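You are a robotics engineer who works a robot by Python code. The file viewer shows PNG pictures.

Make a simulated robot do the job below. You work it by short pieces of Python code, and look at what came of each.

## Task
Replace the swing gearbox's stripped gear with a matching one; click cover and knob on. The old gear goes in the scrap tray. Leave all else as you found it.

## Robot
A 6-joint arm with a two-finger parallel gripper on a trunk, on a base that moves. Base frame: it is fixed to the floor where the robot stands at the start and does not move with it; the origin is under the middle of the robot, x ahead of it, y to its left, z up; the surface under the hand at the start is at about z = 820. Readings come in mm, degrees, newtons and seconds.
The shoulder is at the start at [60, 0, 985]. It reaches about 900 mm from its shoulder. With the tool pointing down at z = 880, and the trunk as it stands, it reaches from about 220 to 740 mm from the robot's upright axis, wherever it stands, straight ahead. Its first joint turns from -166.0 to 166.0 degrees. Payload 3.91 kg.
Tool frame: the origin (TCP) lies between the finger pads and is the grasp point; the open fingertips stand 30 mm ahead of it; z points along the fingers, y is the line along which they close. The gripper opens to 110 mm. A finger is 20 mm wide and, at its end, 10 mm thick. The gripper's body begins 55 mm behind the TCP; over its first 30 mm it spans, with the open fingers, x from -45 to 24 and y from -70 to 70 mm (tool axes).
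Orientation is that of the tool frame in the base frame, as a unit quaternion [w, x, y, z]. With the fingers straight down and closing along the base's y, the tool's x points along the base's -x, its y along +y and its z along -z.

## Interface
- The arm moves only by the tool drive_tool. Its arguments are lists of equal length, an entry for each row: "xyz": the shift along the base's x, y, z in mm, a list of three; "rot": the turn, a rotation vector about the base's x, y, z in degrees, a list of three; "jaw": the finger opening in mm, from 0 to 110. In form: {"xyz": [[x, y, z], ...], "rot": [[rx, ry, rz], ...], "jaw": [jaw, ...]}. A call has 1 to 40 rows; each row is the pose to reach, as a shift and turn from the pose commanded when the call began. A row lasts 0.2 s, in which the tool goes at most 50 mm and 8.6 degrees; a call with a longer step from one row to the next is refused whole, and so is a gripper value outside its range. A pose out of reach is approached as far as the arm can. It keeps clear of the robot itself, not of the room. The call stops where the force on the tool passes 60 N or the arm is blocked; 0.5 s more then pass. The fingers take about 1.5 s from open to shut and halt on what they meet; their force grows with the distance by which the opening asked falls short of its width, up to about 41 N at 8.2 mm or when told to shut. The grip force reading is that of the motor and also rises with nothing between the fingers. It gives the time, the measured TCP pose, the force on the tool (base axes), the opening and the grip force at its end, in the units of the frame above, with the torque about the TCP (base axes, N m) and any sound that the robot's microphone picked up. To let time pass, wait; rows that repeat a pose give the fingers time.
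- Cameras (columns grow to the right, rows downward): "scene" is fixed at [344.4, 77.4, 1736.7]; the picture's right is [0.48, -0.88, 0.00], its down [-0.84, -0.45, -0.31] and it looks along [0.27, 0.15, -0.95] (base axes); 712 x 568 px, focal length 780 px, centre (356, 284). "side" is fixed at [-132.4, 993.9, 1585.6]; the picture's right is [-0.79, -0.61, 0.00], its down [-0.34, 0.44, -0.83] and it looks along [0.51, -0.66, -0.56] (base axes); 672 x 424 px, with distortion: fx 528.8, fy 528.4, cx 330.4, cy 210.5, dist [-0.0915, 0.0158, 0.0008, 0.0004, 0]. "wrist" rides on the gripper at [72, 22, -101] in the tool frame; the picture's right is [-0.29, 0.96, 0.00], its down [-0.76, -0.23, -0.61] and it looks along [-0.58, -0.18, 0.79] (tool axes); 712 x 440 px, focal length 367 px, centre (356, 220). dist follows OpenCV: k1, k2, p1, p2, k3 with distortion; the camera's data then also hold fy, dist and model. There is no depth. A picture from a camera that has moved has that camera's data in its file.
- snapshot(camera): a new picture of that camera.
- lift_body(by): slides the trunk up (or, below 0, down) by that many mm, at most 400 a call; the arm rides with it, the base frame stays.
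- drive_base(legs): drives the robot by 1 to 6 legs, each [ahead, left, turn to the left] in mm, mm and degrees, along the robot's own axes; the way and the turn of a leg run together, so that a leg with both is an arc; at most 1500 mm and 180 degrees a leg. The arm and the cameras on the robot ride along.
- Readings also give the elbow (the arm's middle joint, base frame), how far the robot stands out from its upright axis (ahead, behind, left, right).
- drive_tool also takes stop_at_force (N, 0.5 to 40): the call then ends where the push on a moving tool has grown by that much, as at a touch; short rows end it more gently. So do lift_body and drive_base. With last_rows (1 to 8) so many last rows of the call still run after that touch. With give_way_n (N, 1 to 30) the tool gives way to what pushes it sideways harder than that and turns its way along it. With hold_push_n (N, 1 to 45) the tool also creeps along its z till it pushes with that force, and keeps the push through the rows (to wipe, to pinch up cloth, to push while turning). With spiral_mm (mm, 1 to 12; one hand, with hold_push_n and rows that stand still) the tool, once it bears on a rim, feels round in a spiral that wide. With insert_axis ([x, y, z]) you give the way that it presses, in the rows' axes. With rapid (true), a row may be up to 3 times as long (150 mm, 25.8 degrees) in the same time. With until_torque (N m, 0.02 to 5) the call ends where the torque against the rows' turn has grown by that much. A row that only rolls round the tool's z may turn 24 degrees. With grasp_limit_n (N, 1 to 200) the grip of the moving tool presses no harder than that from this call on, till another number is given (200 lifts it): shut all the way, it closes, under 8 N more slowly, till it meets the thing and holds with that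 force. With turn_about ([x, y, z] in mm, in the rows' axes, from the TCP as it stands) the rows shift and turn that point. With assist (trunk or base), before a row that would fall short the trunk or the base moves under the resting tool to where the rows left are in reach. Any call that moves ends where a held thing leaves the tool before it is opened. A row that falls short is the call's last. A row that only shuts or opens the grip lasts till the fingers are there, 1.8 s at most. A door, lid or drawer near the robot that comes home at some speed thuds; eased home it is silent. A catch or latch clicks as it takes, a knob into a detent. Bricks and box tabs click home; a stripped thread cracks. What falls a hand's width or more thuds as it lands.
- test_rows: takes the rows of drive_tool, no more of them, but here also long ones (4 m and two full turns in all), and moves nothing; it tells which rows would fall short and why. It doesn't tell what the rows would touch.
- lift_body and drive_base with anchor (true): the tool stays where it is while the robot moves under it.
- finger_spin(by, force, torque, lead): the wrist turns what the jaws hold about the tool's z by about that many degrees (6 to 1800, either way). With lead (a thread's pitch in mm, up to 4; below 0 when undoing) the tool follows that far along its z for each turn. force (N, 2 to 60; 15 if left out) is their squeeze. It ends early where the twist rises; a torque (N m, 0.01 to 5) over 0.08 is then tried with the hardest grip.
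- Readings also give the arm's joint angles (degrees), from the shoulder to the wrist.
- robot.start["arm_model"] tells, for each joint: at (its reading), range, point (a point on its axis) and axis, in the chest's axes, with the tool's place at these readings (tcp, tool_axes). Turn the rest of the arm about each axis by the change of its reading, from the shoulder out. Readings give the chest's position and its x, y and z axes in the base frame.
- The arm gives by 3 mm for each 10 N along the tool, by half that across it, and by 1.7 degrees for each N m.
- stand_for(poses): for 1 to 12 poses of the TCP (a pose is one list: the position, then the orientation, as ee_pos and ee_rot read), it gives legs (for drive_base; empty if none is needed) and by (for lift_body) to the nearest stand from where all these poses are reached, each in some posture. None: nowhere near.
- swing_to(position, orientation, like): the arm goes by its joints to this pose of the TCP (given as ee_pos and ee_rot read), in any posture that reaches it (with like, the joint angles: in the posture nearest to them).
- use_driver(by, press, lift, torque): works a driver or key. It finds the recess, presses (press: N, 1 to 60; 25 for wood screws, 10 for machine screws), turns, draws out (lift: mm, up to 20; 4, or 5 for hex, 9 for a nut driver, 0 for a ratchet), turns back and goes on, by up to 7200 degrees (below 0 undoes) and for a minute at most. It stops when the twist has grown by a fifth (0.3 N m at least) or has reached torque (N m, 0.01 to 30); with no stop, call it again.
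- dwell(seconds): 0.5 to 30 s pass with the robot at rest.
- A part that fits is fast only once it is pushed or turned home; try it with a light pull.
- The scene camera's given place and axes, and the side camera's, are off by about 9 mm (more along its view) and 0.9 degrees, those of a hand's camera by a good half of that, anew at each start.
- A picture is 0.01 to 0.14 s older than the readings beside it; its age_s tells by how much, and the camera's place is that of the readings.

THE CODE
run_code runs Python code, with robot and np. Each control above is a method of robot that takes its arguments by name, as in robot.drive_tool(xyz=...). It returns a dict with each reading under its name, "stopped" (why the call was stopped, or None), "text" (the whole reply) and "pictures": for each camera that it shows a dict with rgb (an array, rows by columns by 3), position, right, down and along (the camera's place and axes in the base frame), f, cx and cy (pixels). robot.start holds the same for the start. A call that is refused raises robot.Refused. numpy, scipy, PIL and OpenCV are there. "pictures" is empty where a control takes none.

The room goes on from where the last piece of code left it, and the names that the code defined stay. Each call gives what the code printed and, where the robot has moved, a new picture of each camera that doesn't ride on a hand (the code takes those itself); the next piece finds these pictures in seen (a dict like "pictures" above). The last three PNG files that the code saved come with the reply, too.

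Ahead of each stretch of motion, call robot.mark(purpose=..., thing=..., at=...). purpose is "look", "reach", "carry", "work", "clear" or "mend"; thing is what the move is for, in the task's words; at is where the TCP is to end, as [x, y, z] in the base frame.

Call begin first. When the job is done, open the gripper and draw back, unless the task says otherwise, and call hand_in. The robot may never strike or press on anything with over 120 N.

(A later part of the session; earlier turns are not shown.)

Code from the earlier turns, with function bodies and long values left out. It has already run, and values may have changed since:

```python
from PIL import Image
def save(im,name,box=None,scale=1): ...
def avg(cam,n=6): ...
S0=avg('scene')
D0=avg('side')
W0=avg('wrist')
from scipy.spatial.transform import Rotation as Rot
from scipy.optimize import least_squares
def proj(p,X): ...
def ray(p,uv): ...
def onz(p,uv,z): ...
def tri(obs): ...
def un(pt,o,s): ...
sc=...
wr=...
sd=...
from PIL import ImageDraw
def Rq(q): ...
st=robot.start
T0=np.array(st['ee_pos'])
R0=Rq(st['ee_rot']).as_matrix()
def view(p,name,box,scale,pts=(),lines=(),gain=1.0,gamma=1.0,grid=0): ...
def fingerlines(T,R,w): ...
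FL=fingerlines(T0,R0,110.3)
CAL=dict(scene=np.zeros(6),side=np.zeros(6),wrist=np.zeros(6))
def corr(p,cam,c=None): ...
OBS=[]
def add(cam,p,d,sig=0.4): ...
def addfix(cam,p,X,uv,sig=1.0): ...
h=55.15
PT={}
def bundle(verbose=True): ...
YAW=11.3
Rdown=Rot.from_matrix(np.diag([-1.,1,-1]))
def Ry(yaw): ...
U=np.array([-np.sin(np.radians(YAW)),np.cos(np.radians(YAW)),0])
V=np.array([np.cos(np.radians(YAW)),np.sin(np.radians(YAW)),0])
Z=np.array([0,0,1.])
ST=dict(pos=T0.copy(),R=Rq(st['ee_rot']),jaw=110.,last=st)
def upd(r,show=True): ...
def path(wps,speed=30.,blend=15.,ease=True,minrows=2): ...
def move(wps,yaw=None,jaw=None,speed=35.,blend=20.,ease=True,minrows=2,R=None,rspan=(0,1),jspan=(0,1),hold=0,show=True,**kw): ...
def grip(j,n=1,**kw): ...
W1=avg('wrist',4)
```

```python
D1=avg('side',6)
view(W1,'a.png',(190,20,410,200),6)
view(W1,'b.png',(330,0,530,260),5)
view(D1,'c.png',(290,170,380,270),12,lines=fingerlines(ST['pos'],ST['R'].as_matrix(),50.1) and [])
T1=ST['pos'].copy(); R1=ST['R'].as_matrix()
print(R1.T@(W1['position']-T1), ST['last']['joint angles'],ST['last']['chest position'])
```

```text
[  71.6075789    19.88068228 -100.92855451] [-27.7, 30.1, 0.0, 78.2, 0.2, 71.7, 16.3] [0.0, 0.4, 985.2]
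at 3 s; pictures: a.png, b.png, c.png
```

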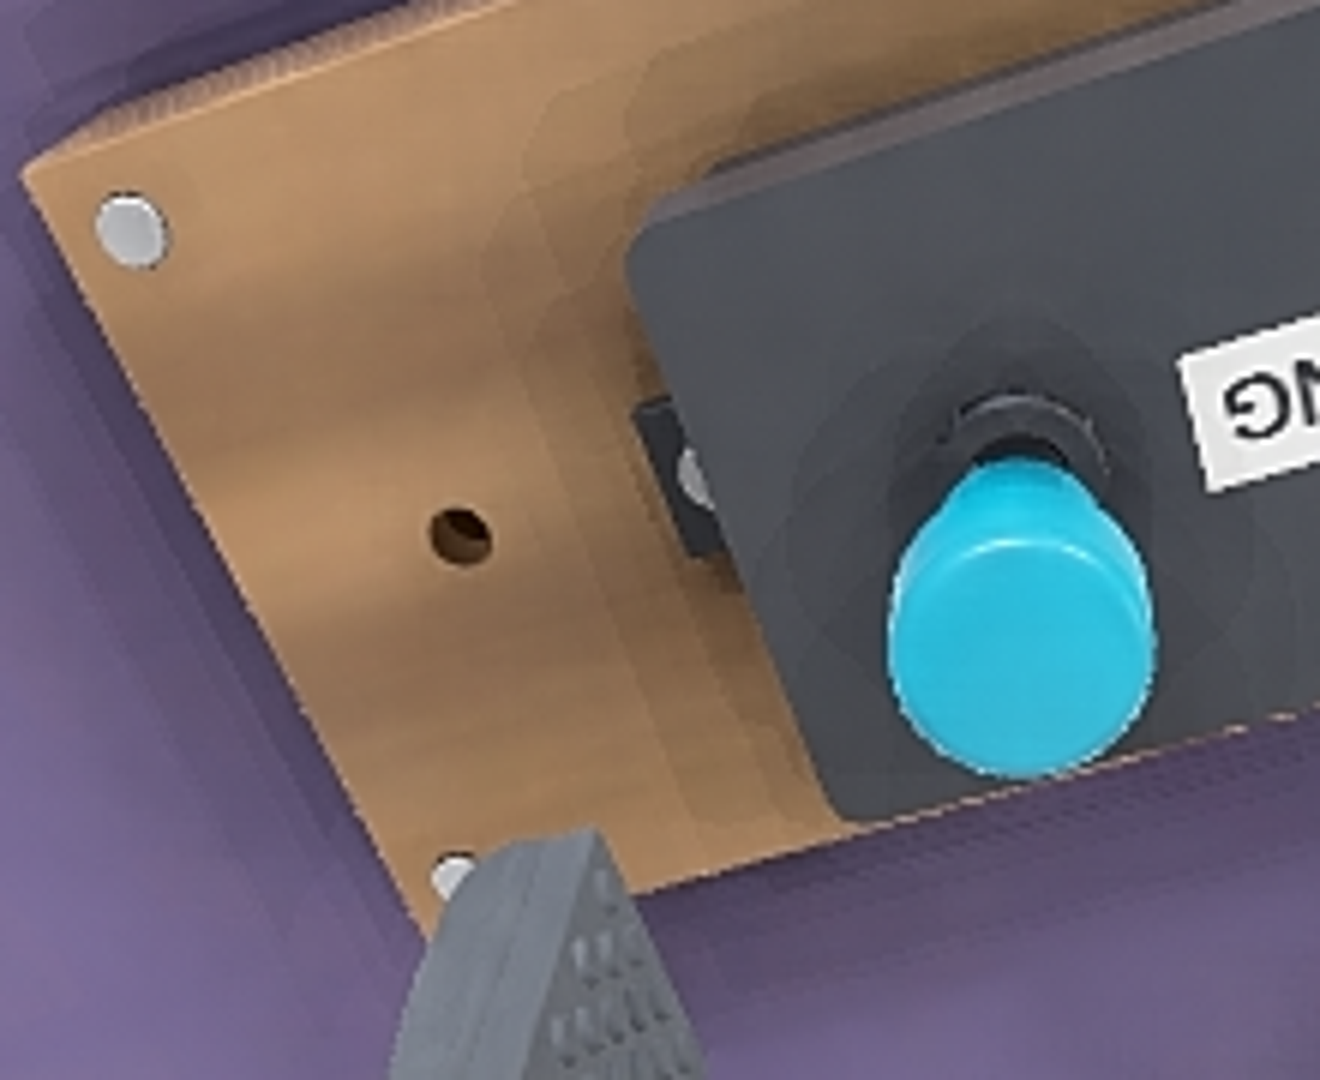

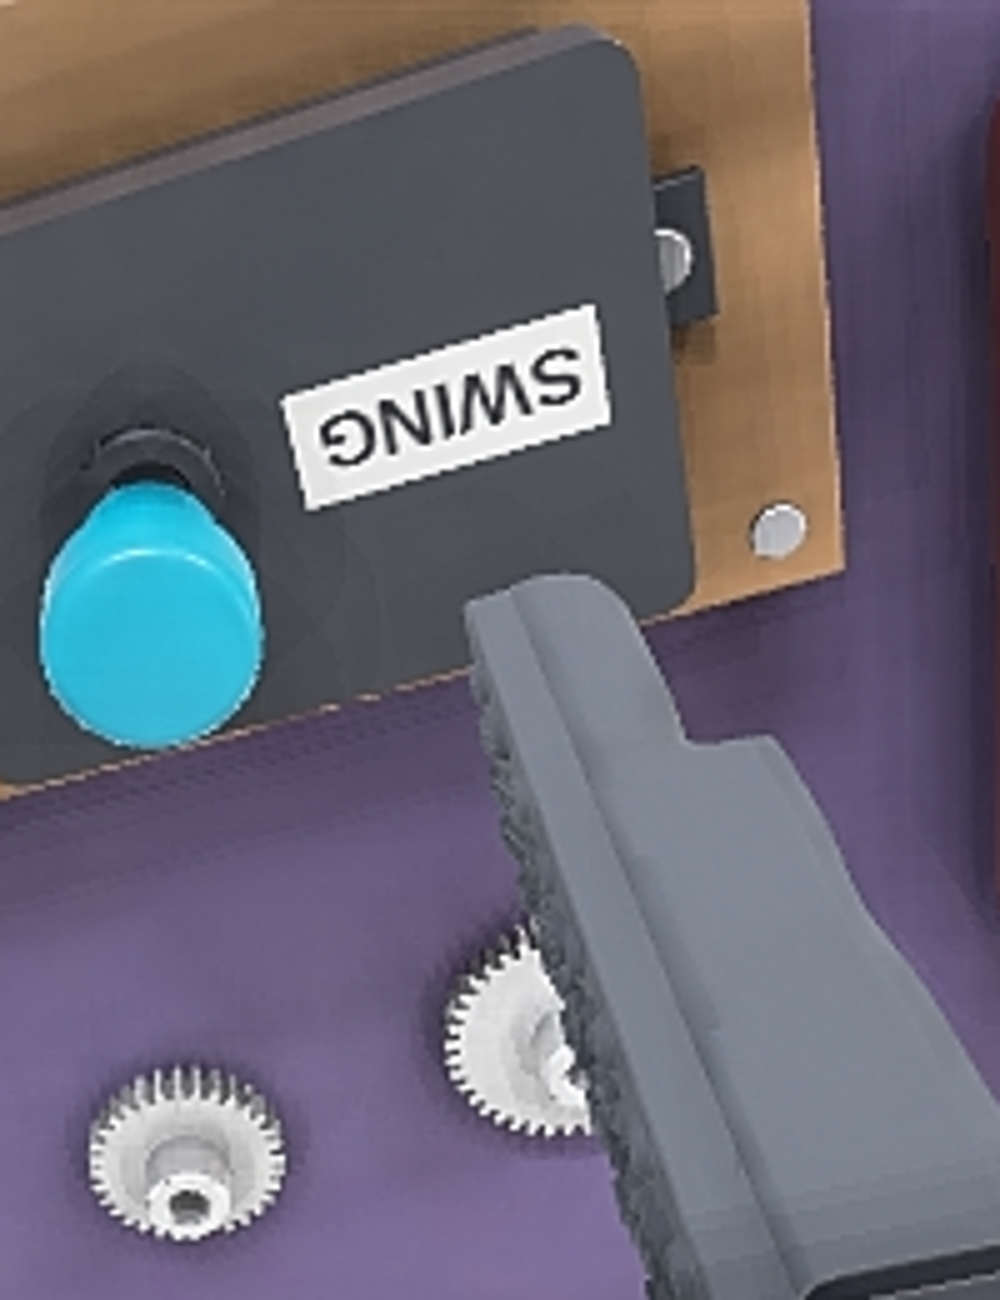

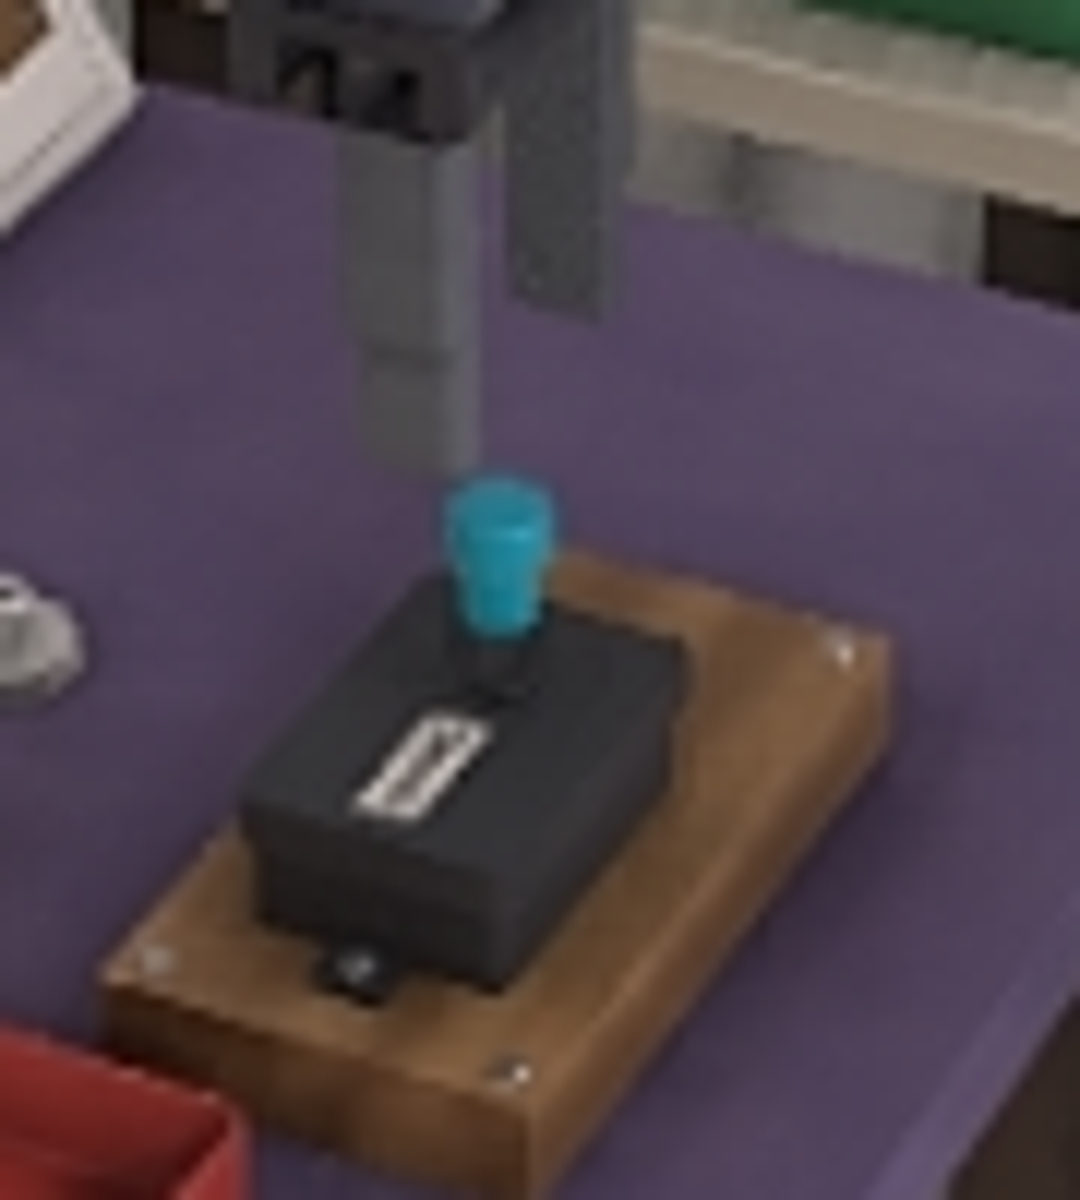

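```python
a=lambda p:un(p,(190,20),6); b=lambda p:un(p,(330,0),5)
add('wrist',W1,dict(C=a((131,232)),hole=a((461,536)),knob=a((1022,658)),A=b((779,531)),small=b((188,1206)),
   L1=b((281,398)),L2=b((594,304)),L3=b((611,422)),L4=b((307,511))),0.4)
add('wrist',W0,{k:un(v,(230,40),6) for k,v in dict(L1=(671,554),L2=(842,470),L3=(877,531),L4=(707,615)).items()},0.4)
add('scene',S0,{k:un(v,(130,220),4.5) for k,v in dict(L1=(718,735),L2=(593,697),L3=(607,650)).items()},0.5)
for X,uv in [([10,-25.05,30],a((594,828))),([10,25.05,30],b((464,603)))]:
    addfix('wrist',W1,T1+R1@np.array(X),uv,1.0)
bundle()
Wc=corr(W1,'wrist')
zc=np.mean([PT[k][2] for k in ['L1','L2','L3','L4']]); print('cover top',zc)
def loc(X): d=np.asarray(X)-PT['knob']; return np.array([d@V,d@U,X[2]]).round(1)
for nm,uv in dict(n1=a((700,205)),n2=a((1250,32)),n3=b((540,55)),r1=b((643,120)),r2=b((693,550)),f1=b((650,621)),f2=b((380,695)),f3=a((900,820)),l1=a((640,315)),l2=a((815,770))).items():
    print(nm,loc(onz(Wc,uv,zc)))
for nm,uv in dict(kl=a((888,650)),kr=a((1156,650)),kt=a((1022,540)),kb=a((1022,778))).items():
    print(nm,loc(onz(Wc,uv,PT['knob'][2])))
for k in PT: print(k,loc(PT[k]))
```

```text
scene [-5.58 -9.17 -0.32  0.28  0.07  0.4 ]
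side [-2.68  4.22  5.81  0.11 -0.22  0.22]
wrist [ 0.48  0.74  8.8  -0.26 -0.46 -0.2 ]
A [494.4 295.6 845.5] [0.6 0.5 1.3]
B [523.1 149.8 845.5] [0.7 0.5 1.3]
C [450.7 135.3 845.5] [0.4 0.5 1.3]
D [422.  281.5 845.5] [0.6 0.5 1.3]
L1 [463.  233.2 876.1] [0.6 0.3 1.8]
L2 [456.9 264.9 876.1] [0.5 0.4 1.5]
L3 [469.  267.5 875.4] [0.6 0.4 1.5]
L4 [474.7 235.5 877.2] [0.9 0.3 2.3]
big [584.8 278.9 835. ] [1.  0.5 1.6]
earL [460.5 277.6 848.3] [1.  0.6 2.2]
earR [478.5 188.  848.3] [0.7 0.6 2.3]
hole [483.6 159.1 844.6] [0.6 0.5 1.5]
knob [472.1 219.  914.6] [0.6 0.2 1.3]
small [606.7 213.1 835. ] [1.2 0.4 1.6]
rms 0.51
  big wrist [467.16632181 193.12447501 945.46322427] [ 2.4 -0.6]
cover top 876.1731050615788
n1 [-29.4 -18.7 876.2]
n2 [-28.7  27.5 876.2]
n3 [-29.2  46.4 876.2]
r1 [-21.   54.8 876.2]
r2 [ 22.4  54.6 876.2]
f1 [ 29.1  49.1 876.2]
f2 [ 29.1  18.7 876.2]
f3 [ 28.9 -20.9 876.2]
l1 [-22.8 -26.8 876.2]
l2 [ 21.4 -27.  876.2]
kl [ -3.5  -9.3 914.6]
kr [  2.3   9.8 914.6]
kt [ -8.7   2.6 914.6]
kb [  9.5  -2.7 914.6]
A [ 36.9  70.7 845.5]
B [ 36.5 -77.8 845.5]
C [-37.4 -77.9 845.5]
D [-36.9  71.1 845.5]
big [122.3  36.7 835. ]
earL [2.000e-01 5.980e+01 8.483e+02]
earR [ 3.000e-01 -3.170e+01  8.483e+02]
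hole [-4.000e-01 -6.100e+01  8.446e+02]
knob [  0.    0.  914.6]
small [130.8 -32.1 835. ]
L1 [ -6.1  15.8 876.1]
L2 [ -5.9  48.  876.1]
L3 [  6.5  48.2 875.4]
L4 [  5.8  15.7 877.2]
at 3 s; pictures: none, as the robot has not moved
```

```python
K=np.array([472.1,219.0,0])
robot.mark(purpose='reach',thing='knob',at=[472.1,219.0,930])
r=move(K+Z*930,yaw=YAW,jaw=32,speed=20)
W2=avg('wrist',3); T2=ST['pos'].copy(); R2=ST['R'].as_matrix()
Wc=corr(W2,'wrist')
circ=lambda c,r:[np.array(c)+r*(np.cos(t)*V+np.sin(t)*U) for t in np.linspace(0,2*np.pi,49)]
view(Wc,'a.png',(240,60,480,280),5,pts=list(PT.values()),lines=fingerlines(T2,R2,r['grip_width'])+[circ(PT['knob'],10)])
```

```text
t 4.6 pos [472.5, 216.5, 927.9] rot [ 0.11  0.   11.48] F [0.8, -0.1, -0.7] M [0.0, 0.0, 0.0] w 32.1 gf 0.1 stop None | joints allow a turn about the tool's z of: [150.0, -180.0]
at 5 s; pictures: scene, side, a.png
```

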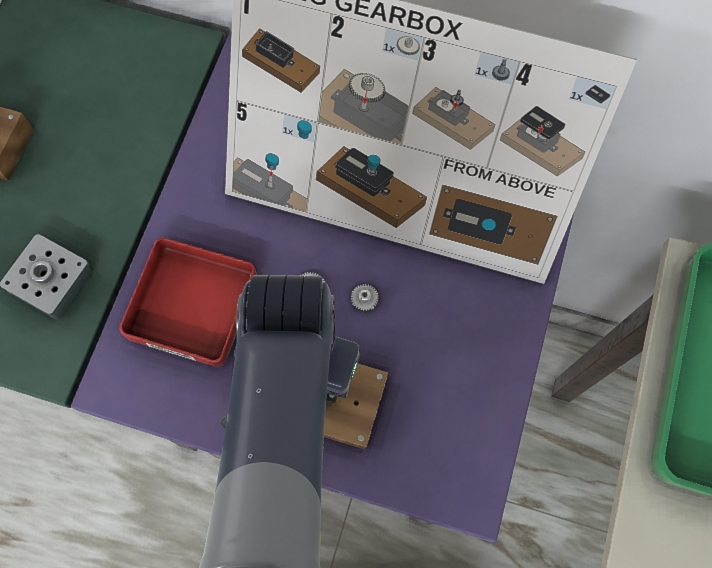

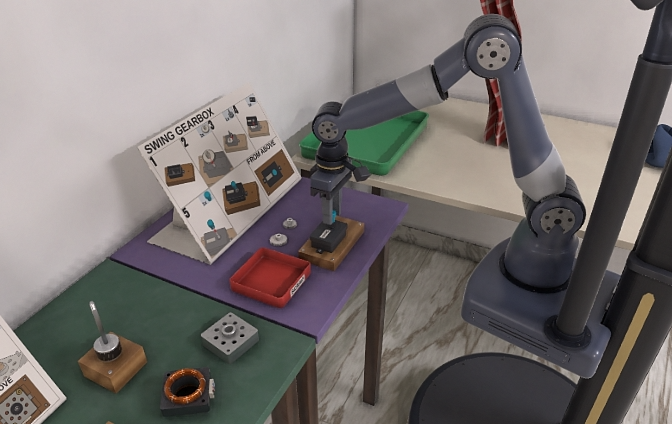

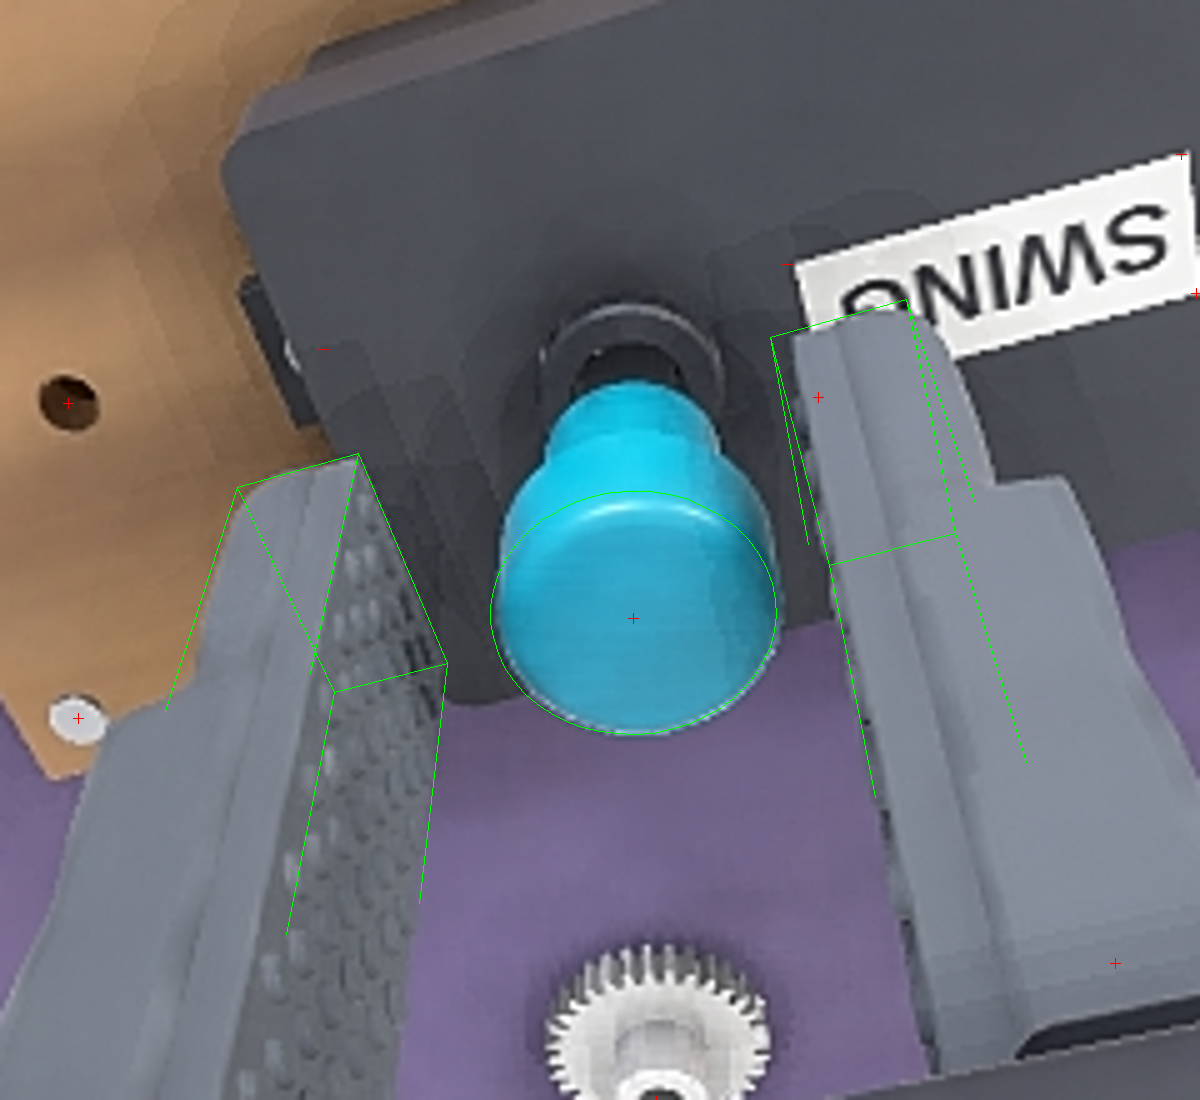

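```python
print(R2.T@(W2['position']-T2), W2['position'])
print(robot.snapshot(camera='wrist').keys())
print(r['text'])
view(W2,'a.png',(220,0,560,330),4)
```

```text
[  72.36361115   21.1270691  -102.77263611] [ 397.4  222.6 1030.7]
dict_keys(['stopped', 'text', 'taken', 'pictures'])
time_s: 4.6
ee_pos: [472.5, 216.5, 927.9]
ee_rot: [0.0, -0.1, 0.995, 0.001]
wrist_force: [0.8, -0.1, -0.7]
ft_torque: [0.0, 0.0, 0.0]
grip_width: 32.1
gripper_force: 0.1
joint angles: [-27.5, 33.2, 0.0, 82.3, 0.1, 64.4, 16.1]
elbow: [212.7, 80.4, 1308.8]
joints allow a turn about the tool's z of: [150.0, -180.0]
trunk travel left (down, up): [-425.0, 165.0]
robot x, y, heading: [-1.0, -2.4, -0.1]
stands out: [527.0, 296.0, 296.0, 296.0]
chest position: [0.1, 0.4, 985.2]
chest axes: [[1.0, 0.0, -0.0007], [0.0, 1.0, -0.001], [0.0007, 0.001, 1.0]]
at 5 s; pictures: a.png
```

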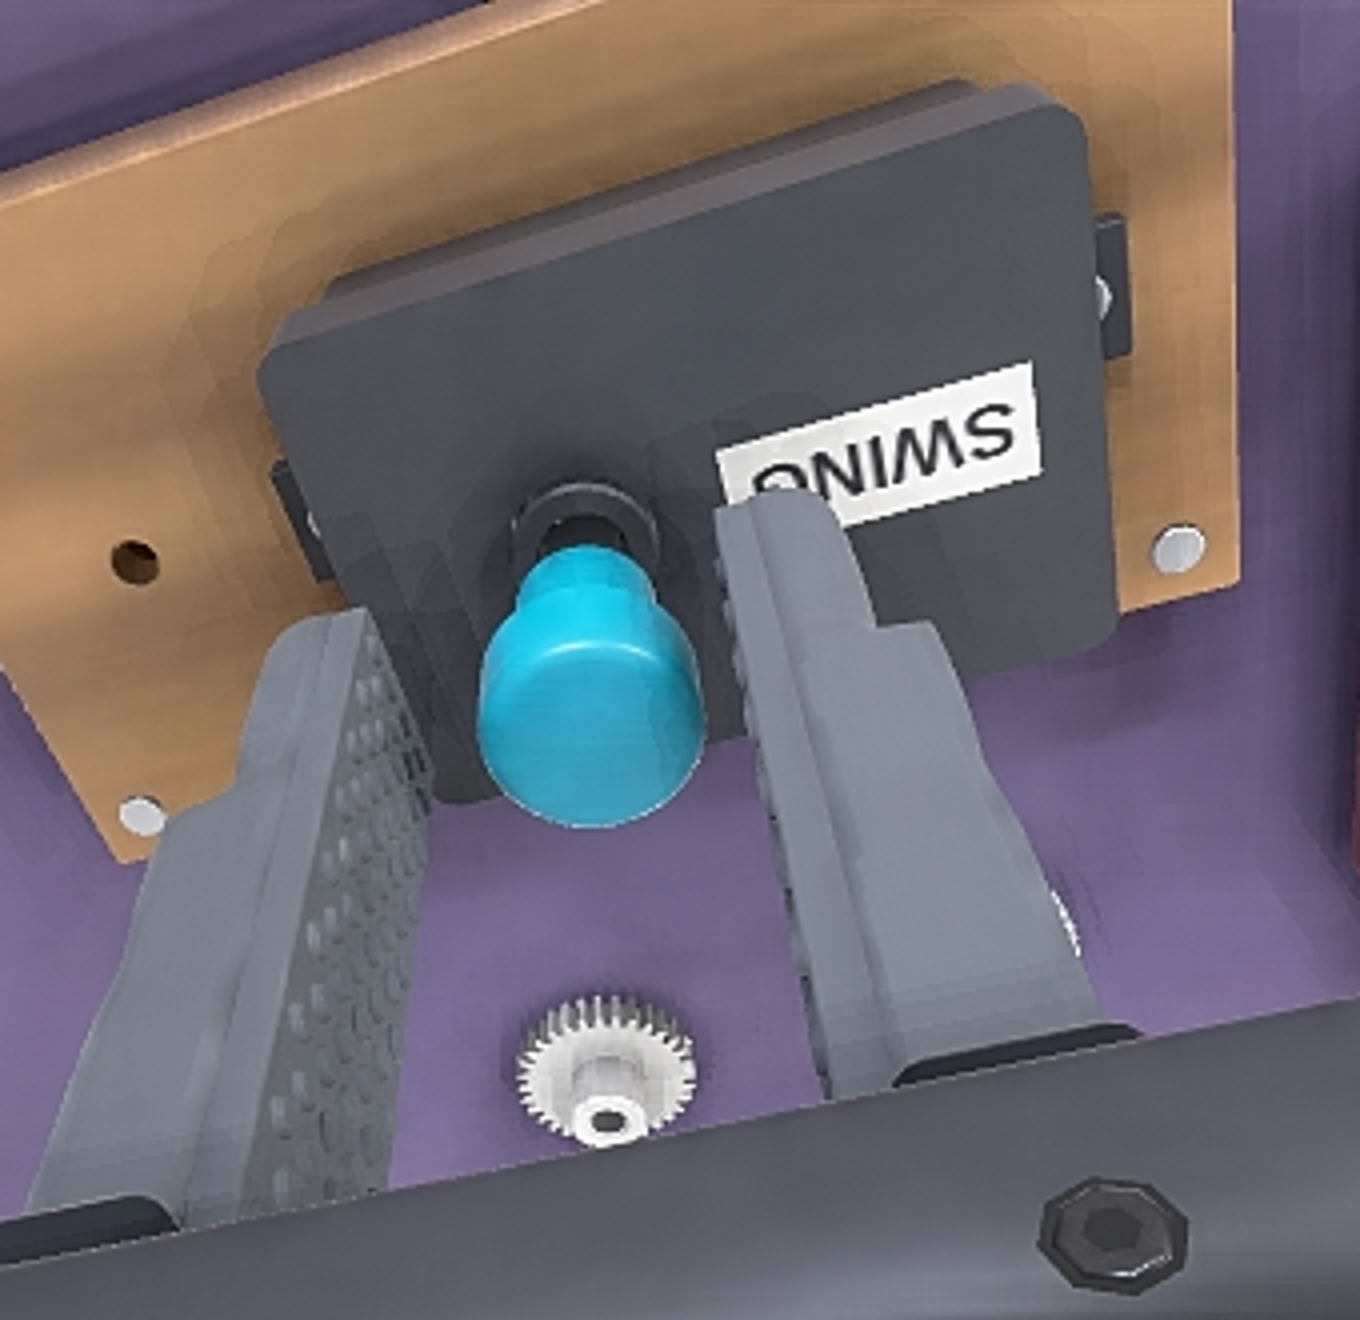

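```python
print('cam shift',W2['position']-W1['position'],'cmd',K+Z*930-T1)
def Mof(p): return np.stack([p['right'],p['down'],p['along']],1)
Mt=np.mean([R0.T@Mof(W0),R1.T@Mof(W1),R2.T@Mof(W2)],0); u_,s_,v_=np.linalg.svd(Mt); Mt=u_@v_
print(Mt.T.round(4))
CO=np.array([71.8,21.5,-101.2])
def tool_from_cam(p):
    R=Rot.from_matrix(Mof(p)@Mt.T); return p['position']-R.apply(CO),R
for p in (W0,W1,W2):
    T,R=tool_from_cam(p); print(T.round(2),(R*Rdown.inv()).as_rotvec(degrees=True).round(2))
print('cmd1',np.array([471.7,220.6,975])-T0,'got',tool_from_cam(W1)[0]-tool_from_cam(W0)[0])
print('cmd2',K+Z*930-T1,'got',tool_from_cam(W2)[0]-tool_from_cam(W1)[0])
```

```text
cam shift [ -0.8  -2.2 -45.9] cmd [  0.   -0.6 -45.5]
[[-0.2909  0.9568 -0.0012]
 [-0.7597 -0.2317 -0.6076]
 [-0.5816 -0.1758  0.7943]]
[ 381.61  276.07 1134.1 ] [-0.1  -0.05  0.04]
[472.55 218.05 975.18] [ 0.13  0.15 11.36]
[472.19 215.96 929.6 ] [ 0.1  -0.09 11.44]
cmd1 [  90.8  -56.5 -159.9] got [  90.94232232  -58.01950653 -158.9208341 ]
cmd2 [  0.   -0.6 -45.5] got [ -0.36475506  -2.09493229 -45.5864296 ]
at 5 s; pictures: none, as the robot has not moved
```

```python
OBS=[o for o in OBS if isinstance(o[2],str) or o[0]=='side']
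FING=[]
def addfing(p,w,s,x,uv): FING.append(({k:v for k,v in p.items() if k!='rgb'},w,s,x,np.array(uv,float)))
addfing(W0,110.3,-1,10,un((625,188),(130,150),7)); addfing(W0,110.3,-1,-10,un((788,455),(130,150),7))
addfing(W0,110.3,1,10,un((205,190),(480,70),7)); addfing(W0,110.3,1,-10,un((220,532),(480,70),7))
addfing(W1,50.1,-1,10,a((594,828))); addfing(W1,50.1,1,10,b((464,603)))
c=lambda p:un(p,(220,0),4)
addfing(W2,32.1,-1,10,c((362,606))); addfing(W2,32.1,1,10,c((714,508))); addfing(W2,32.1,-1,-10,c((436,776)))
add('wrist',W2,dict(hole=c((135,562)),B=c((143,816)),A=c((1179,548)),small=c((608,1121)),knob=un((640,617),(240,60),5),L1=c((716,451)),L2=c((1032,361)),L3=c((1042,472))),0.4)
PAR=dict(pad=0.8,hx=10.)
NOISE={}
def key(p): return tuple(np.round(p['position'],1))
def bundle(verbose=True):
    names=sorted({o[2] for o in OBS if isinstance(o[2],str)})
    keys=sorted({key(o[1]) for o in OBS if o[0]=='wrist'})
    n0=20+3*len(names)
    x0=np.concatenate([CAL['scene'],CAL['side'],CAL['wrist'],[PAR['pad'],PAR['hx']]]+[PT.get(n,np.array([500,200,850.])) for n in names]+[NOISE.get(k,np.zeros(6)) for k in keys])
    def f(x):
        C=dict(scene=x[:6],side=x[6:12],wrist=x[12:18]); P={n:x[20+3*i:23+3*i] for i,n in enumerate(names)}
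        N={k:x[n0+6*i:n0+6+6*i] for i,k in enumerate(keys)}
        r=[]; cache={}
        for cam,p,k,uv,s in OBS:
            kk=(cam,key(p))
            if kk not in cache: cache[kk]=corr(p,cam,C[cam]+(N[key(p)] if cam=='wrist' else 0))
            r.append((proj(cache[kk],P[k] if isinstance(k,str) else k)-uv)/s)
        pc=corr(dict(position=CO,right=Mt[:,0],down=Mt[:,1],along=Mt[:,2],f=367.,cx=356.,cy=220.),'wrist',C['wrist'])
        for p,w,s,xx,uv in FING: r.append((proj(pc,[xx/10*x[19],s*(w/2+x[18]),30])-uv)/0.6)
        r+= [C['scene']/[6,6,10,.6,.6,.6],C['side']/[6,6,10,.6,.6,.6],C['wrist']/[3.5,3.5,6,.35,.35,.35],[(x[18]-.5)/1,(x[19]-10)/.7]]
        for k in keys: r.append(N[k]/[.5,.5,.5,.1,.1,.1])
        r.append(np.array([P[k][2]-P['A'][2] for k in 'BCD'])/0.15)
        r.append(np.array([P[k][2]-P['L1'][2] for k in ['L2','L3','L4']])/0.15)
        r.append(np.array([P['big'][2]-P['small'][2]])/0.5)
        r.append(np.array([P['earL'][2]-P['earR'][2]])/0.3)
        r.append(np.array([P['A'][2]-P['hole'][2]-1])/1.0)
        return np.concatenate(r)
    r=least_squares(f,x0); x=r.x
    CAL.update(scene=x[:6],side=x[6:12],wrist=x[12:18]); PAR.update(pad=x[18],hx=x[19])
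    sdv=np.sqrt(np.diag(np.linalg.pinv(r.jac.T@r.jac)))
    for i,n in enumerate(names): PT[n]=x[20+3*i:23+3*i]
    for i,k in enumerate(keys): NOISE[k]=x[n0+6*i:n0+6+6*i]
    if verbose:
        for k in CAL: print(k,CAL[k].round(2))
        print('sd wrist',sdv[12:18].round(2),PAR)
        for i,n in enumerate(names): print(n,PT[n].round(1),sdv[20+3*i:23+3*i].round(1))
        for k in keys: print('noise',np.array(k),NOISE[k].round(2))
        res=r.fun[:2*len(OBS)].reshape(-1,2); print('rms',np.sqrt((res**2).mean()).round(2),'fing',r.fun[2*len(OBS):2*len(OBS)+2*len(FING)].round(1))
        for o,e in zip(OBS,res):
            if np.abs(e).max()>2: print('  big',o[0],o[2],e.round(1))
bundle()
def wc(p): return corr(p,'wrist',CAL['wrist']+NOISE.get(key(p),0))
def toolcam(): return corr(dict(position=CO,right=Mt[:,0],down=Mt[:,1],along=Mt[:,2],f=367.,cx=356.,cy=220.),'wrist')
def intool(p,X):
    q=wc(p); t=toolcam(); return t['position']+Mof(t)@Mof(q).T@(np.asarray(X)-q['position'])
print('knob top in tool',intool(W2,PT['knob']))
```

```text
scene [-3.06 -8.19 -0.08  0.33 -0.14  0.26]
side [-2.72  6.12  9.15  0.26 -0.2   0.13]
wrist [-1.55  1.7   7.39 -0.18 -0.09 -0.2 ]
sd wrist [0.43 0.46 0.59 0.18 0.16 0.1 ] {'pad': np.float64(0.9308887384005815), 'hx': np.float64(9.885615990475788)}
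A [493.4 295.5 847.6] [0.8 0.6 1.2]
B [522.4 149.9 847.6] [0.9 0.7 1.3]
C [450.2 135.4 847.6] [0.7 0.7 1.3]
D [421.1 281.1 847.6] [0.7 0.6 1.3]
L1 [462.3 233.  878. ] [0.6 0.4 1.2]
L2 [456.  264.6 878. ] [0.6 0.5 1.2]
L3 [467.9 267.  878. ] [0.7 0.5 1.2]
L4 [474.3 235.3 878. ] [0.7 0.5 1.2]
big [583.6 279.1 837.1] [1.2 0.7 1.6]
earL [459.8 277.4 850. ] [1.1 0.7 2.2]
earR [477.9 188.  850. ] [0.9 0.8 2.2]
hole [482.9 159.2 846.7] [0.8 0.7 1.4]
knob [471.4 218.5 916.4] [0.7 0.4 1.2]
small [605.5 213.7 837.2] [1.3 0.7 1.6]
noise [ 309.7  297.7 1235.2] [-0.37  0.02 -0.14 -0.02 -0.09 -0.02]
noise [ 397.4  222.6 1030.7] [ 0.12 -0.1   0.28  0.    0.03  0.03]
noise [ 398.2  224.8 1076.6] [ 0.26 -0.09 -0.02  0.03  0.04  0.  ]
rms 0.36 fing [ 0.1  0.7  0.1  0.4 -0.1 -1.2  0.3  1.   0.2 -0.3  0.  -0.1  0.8  0.3
 -0.3  0.6 -1.2 -1.1]
knob top in tool [ 0.41522441  2.45739859 12.90813968]
at 5 s; pictures: none, as the robot has not moved
```

```python
_upd=upd
def upd(r,show=True):
    _upd(r,show)
    p=robot.snapshot(camera='wrist')['pictures']['wrist']; T,R=tool_from_cam(p)
    ST['pos']=T; ST['R']=R; ST['pic']=p
    if show: print('    cam-based',T.round(2),(R*Rdown.inv()).as_rotvec(degrees=True).round(2))
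    return r
ST['pos'],ST['R']=tool_from_cam(W2)
d=(2.4*U-0.4*V).tolist()
r=upd(robot.drive_tool(xyz=[d,d,d],rot=[[0,0,0]]*3,jaw=[28,24,0])); ST['jaw']=0
W3=avg('wrist',3); view(wc(W3),'a.png',(240,60,480,280),5,pts=list(PT.values()),lines=[circ(PT['knob'],10)])
print(intool(W3,PT['knob']))
```

```text
t 5.9 pos [470.9, 218.0, 929.1] rot [ 0.    0.   11.48] F [-0.3, 0.5, 1.5] M [0.01, 0.02, 0.01] w 17.9 gf 41.2 stop None | mean force: [-0.38, 0.13, 0.81] / joints allow a turn about the tool's z of: [150.0, -190.0]
    cam-based [470.78 217.61 928.74] [-0.05 -0.02 11.47]
[-0.79255838  0.75671104 12.32411967]
at 6 s; pictures: scene, side, a.png
```

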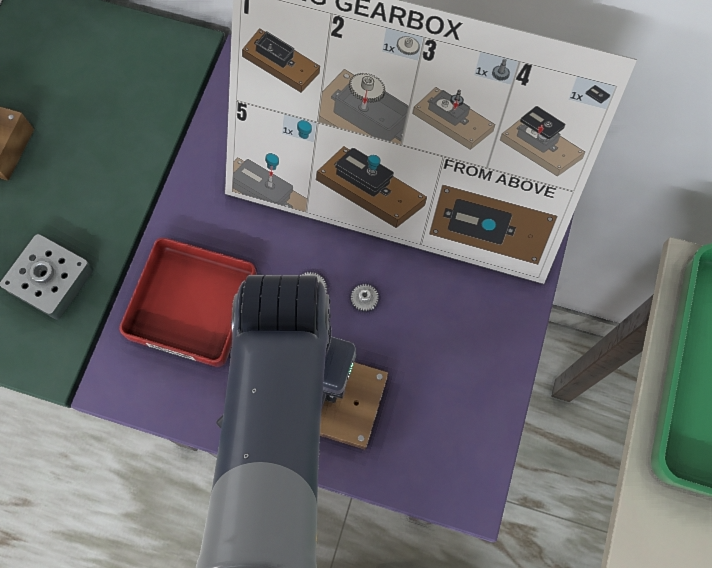

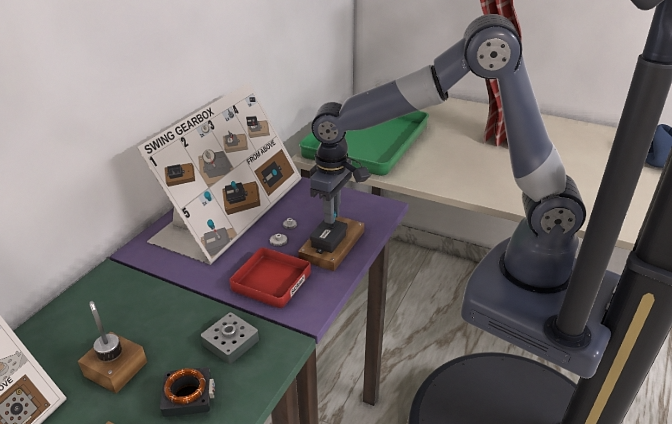

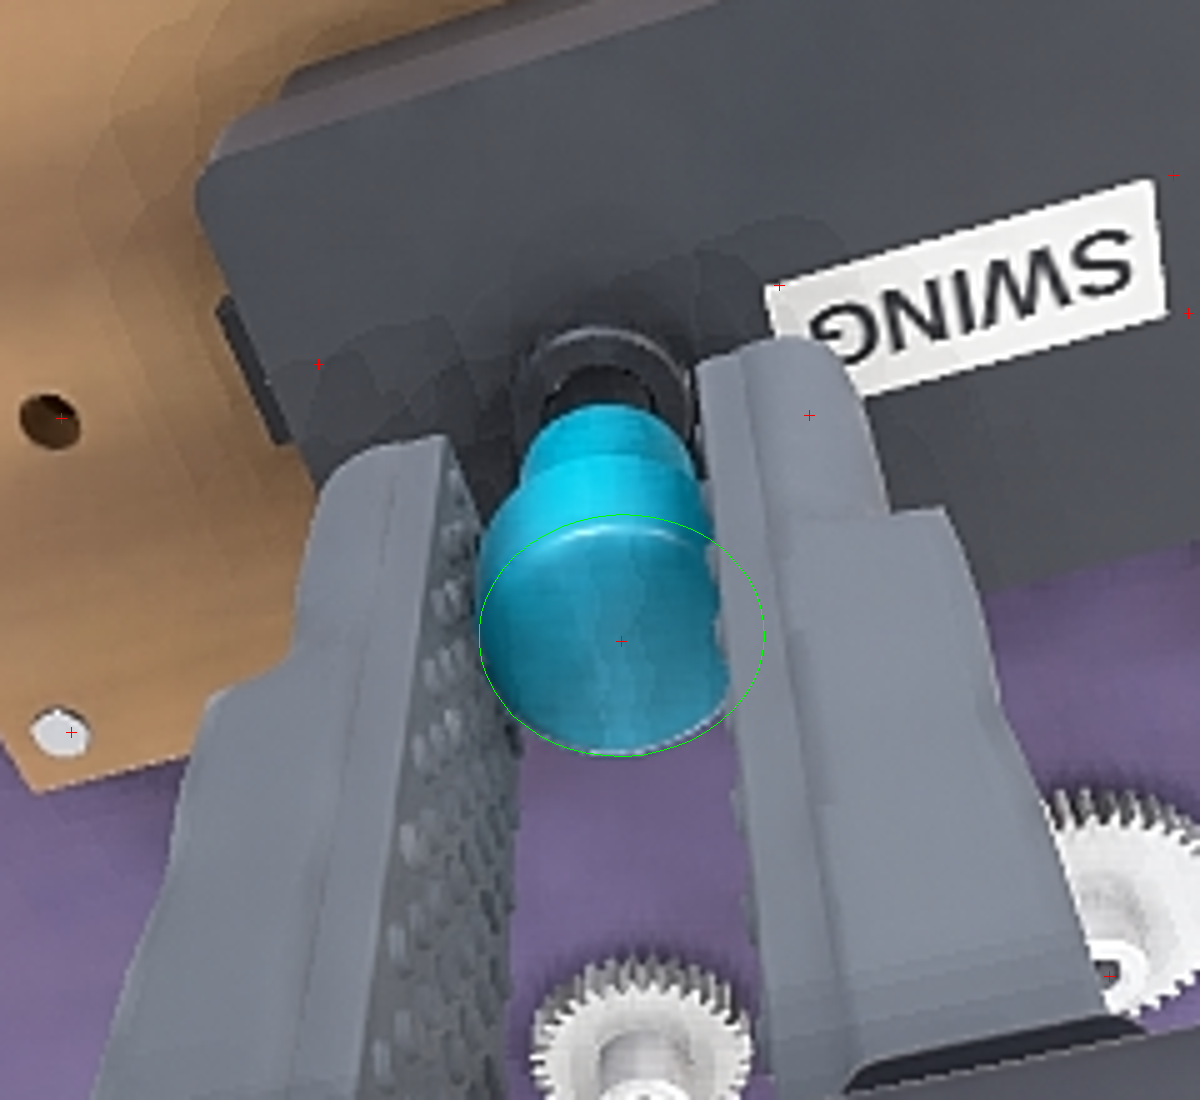

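```python
G_knob=dict(T=ST['pos'].copy(),pic=W3)
robot.mark(purpose='work',thing='knob',at=[471.3,218.5,962])
zs=[2,5,8,11,14,18,23,28,33]
r=upd(robot.drive_tool(xyz=[[0,0,z] for z in zs],rot=[[0,0,0]]*len(zs),jaw=[0]*len(zs),stop_at_force=40))
W4=avg('wrist',3); view(wc(W4),'a.png',(240,20,480,280),4,pts=list(PT.values()))
D4=avg('side',6); view(D4,'b.png',(290,170,380,270),12)
```

```text
t 8.0 pos [471.3, 221.8, 962.1] rot [ 0.    0.   11.48] F [-0.3, 0.5, 0.4] M [0.01, 0.0, 0.03] w 18.0 gf 41.0 stop None | joints allow a turn about the tool's z of: [150.0, -190.0] / heard: pop
    cam-based [471.41 219.45 961.  ] [-0.15  0.03 11.4 ]
at 8 s; pictures: scene, side, a.png, b.png
```

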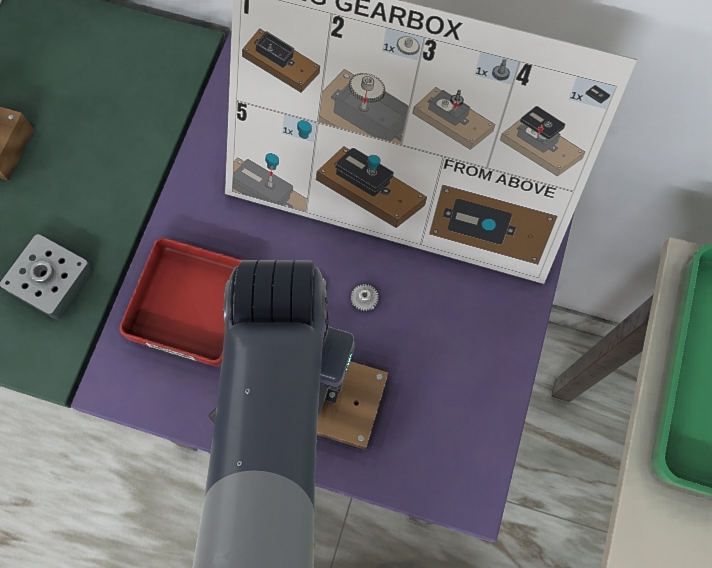

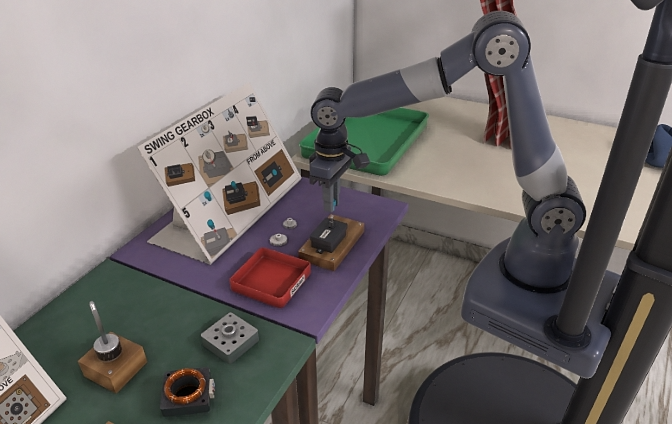

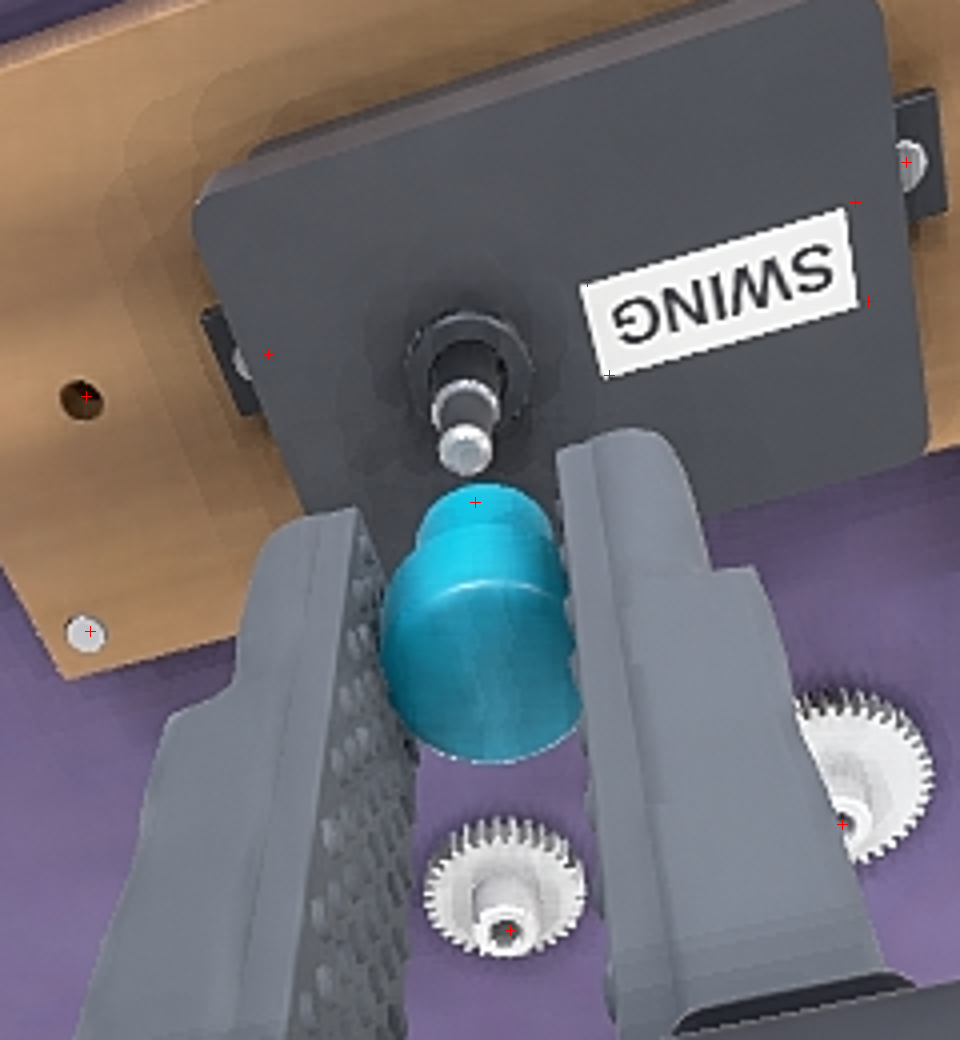

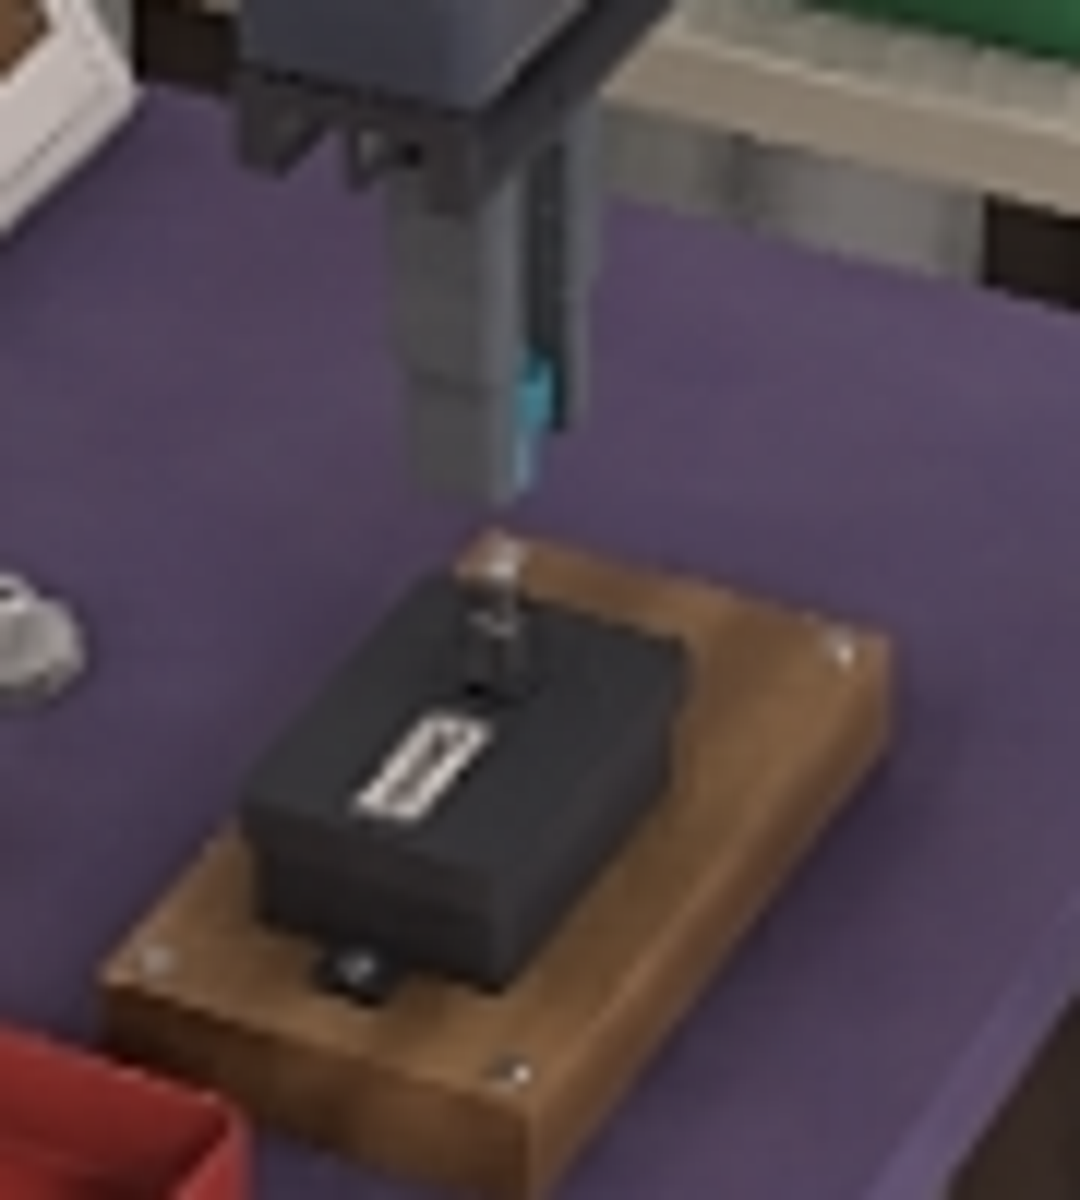

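```python
O=np.array([471.4,218.6,0])
def L(v,u,z): return O+v*V+u*U+z*Z
def loc(X): d=np.asarray(X)-O; return np.array([d@V,d@U,X[2]]).round(2)
PK=L(0,-120,0)
robot.mark(purpose='carry',thing='knob',at=(PK+Z*858).round(1).tolist())
r=move([L(0,-120,958),L(0,-120,869)],yaw=YAW,speed=35,blend=50)
def down(dist,step=2.,force=3.,dxy=(0,0,0),**kw):
    n=int(np.ceil(dist/step)); dxy=np.array(dxy,float)
    xyz=[(dxy+[0,0,-dist*(i+1)/n]).tolist() for i in range(n)]
    return upd(robot.drive_tool(xyz=xyz,rot=[[0,0,0]]*n,jaw=[ST['jaw']]*n,stop_at_force=force,**kw))
r=down(16,step=1.5,force=2.5)
W5=avg('wrist',3); view(wc(W5),'a.png',(0,0,712,440),2,pts=list(PT.values()))
```

```text
t 10.2 pos [493.6, 100.3, 870.9] rot [ 0.    0.   11.48] F [-0.1, -0.1, -0.2] M [0.0, -0.02, -0.02] w 18.0 gf 40.5 stop None | joints allow a turn about the tool's z of: [170.0, -170.0]
    cam-based [492.54 100.26 869.31] [-1.00e-01  1.00e-02  1.15e+01]
t 12.7 pos [494.1, 101.6, 857.8] rot [ 0.    0.   11.48] F [-0.9, -0.8, 2.0] M [0.03, 0.03, 0.01] w 18.0 gf 40.6 stop None | joints allow a turn about the tool's z of: [170.0, -170.0]
    cam-based [492.79 100.56 856.56] [-0.14 -0.02 11.38]
at 13 s; pictures: scene, side, a.png
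```

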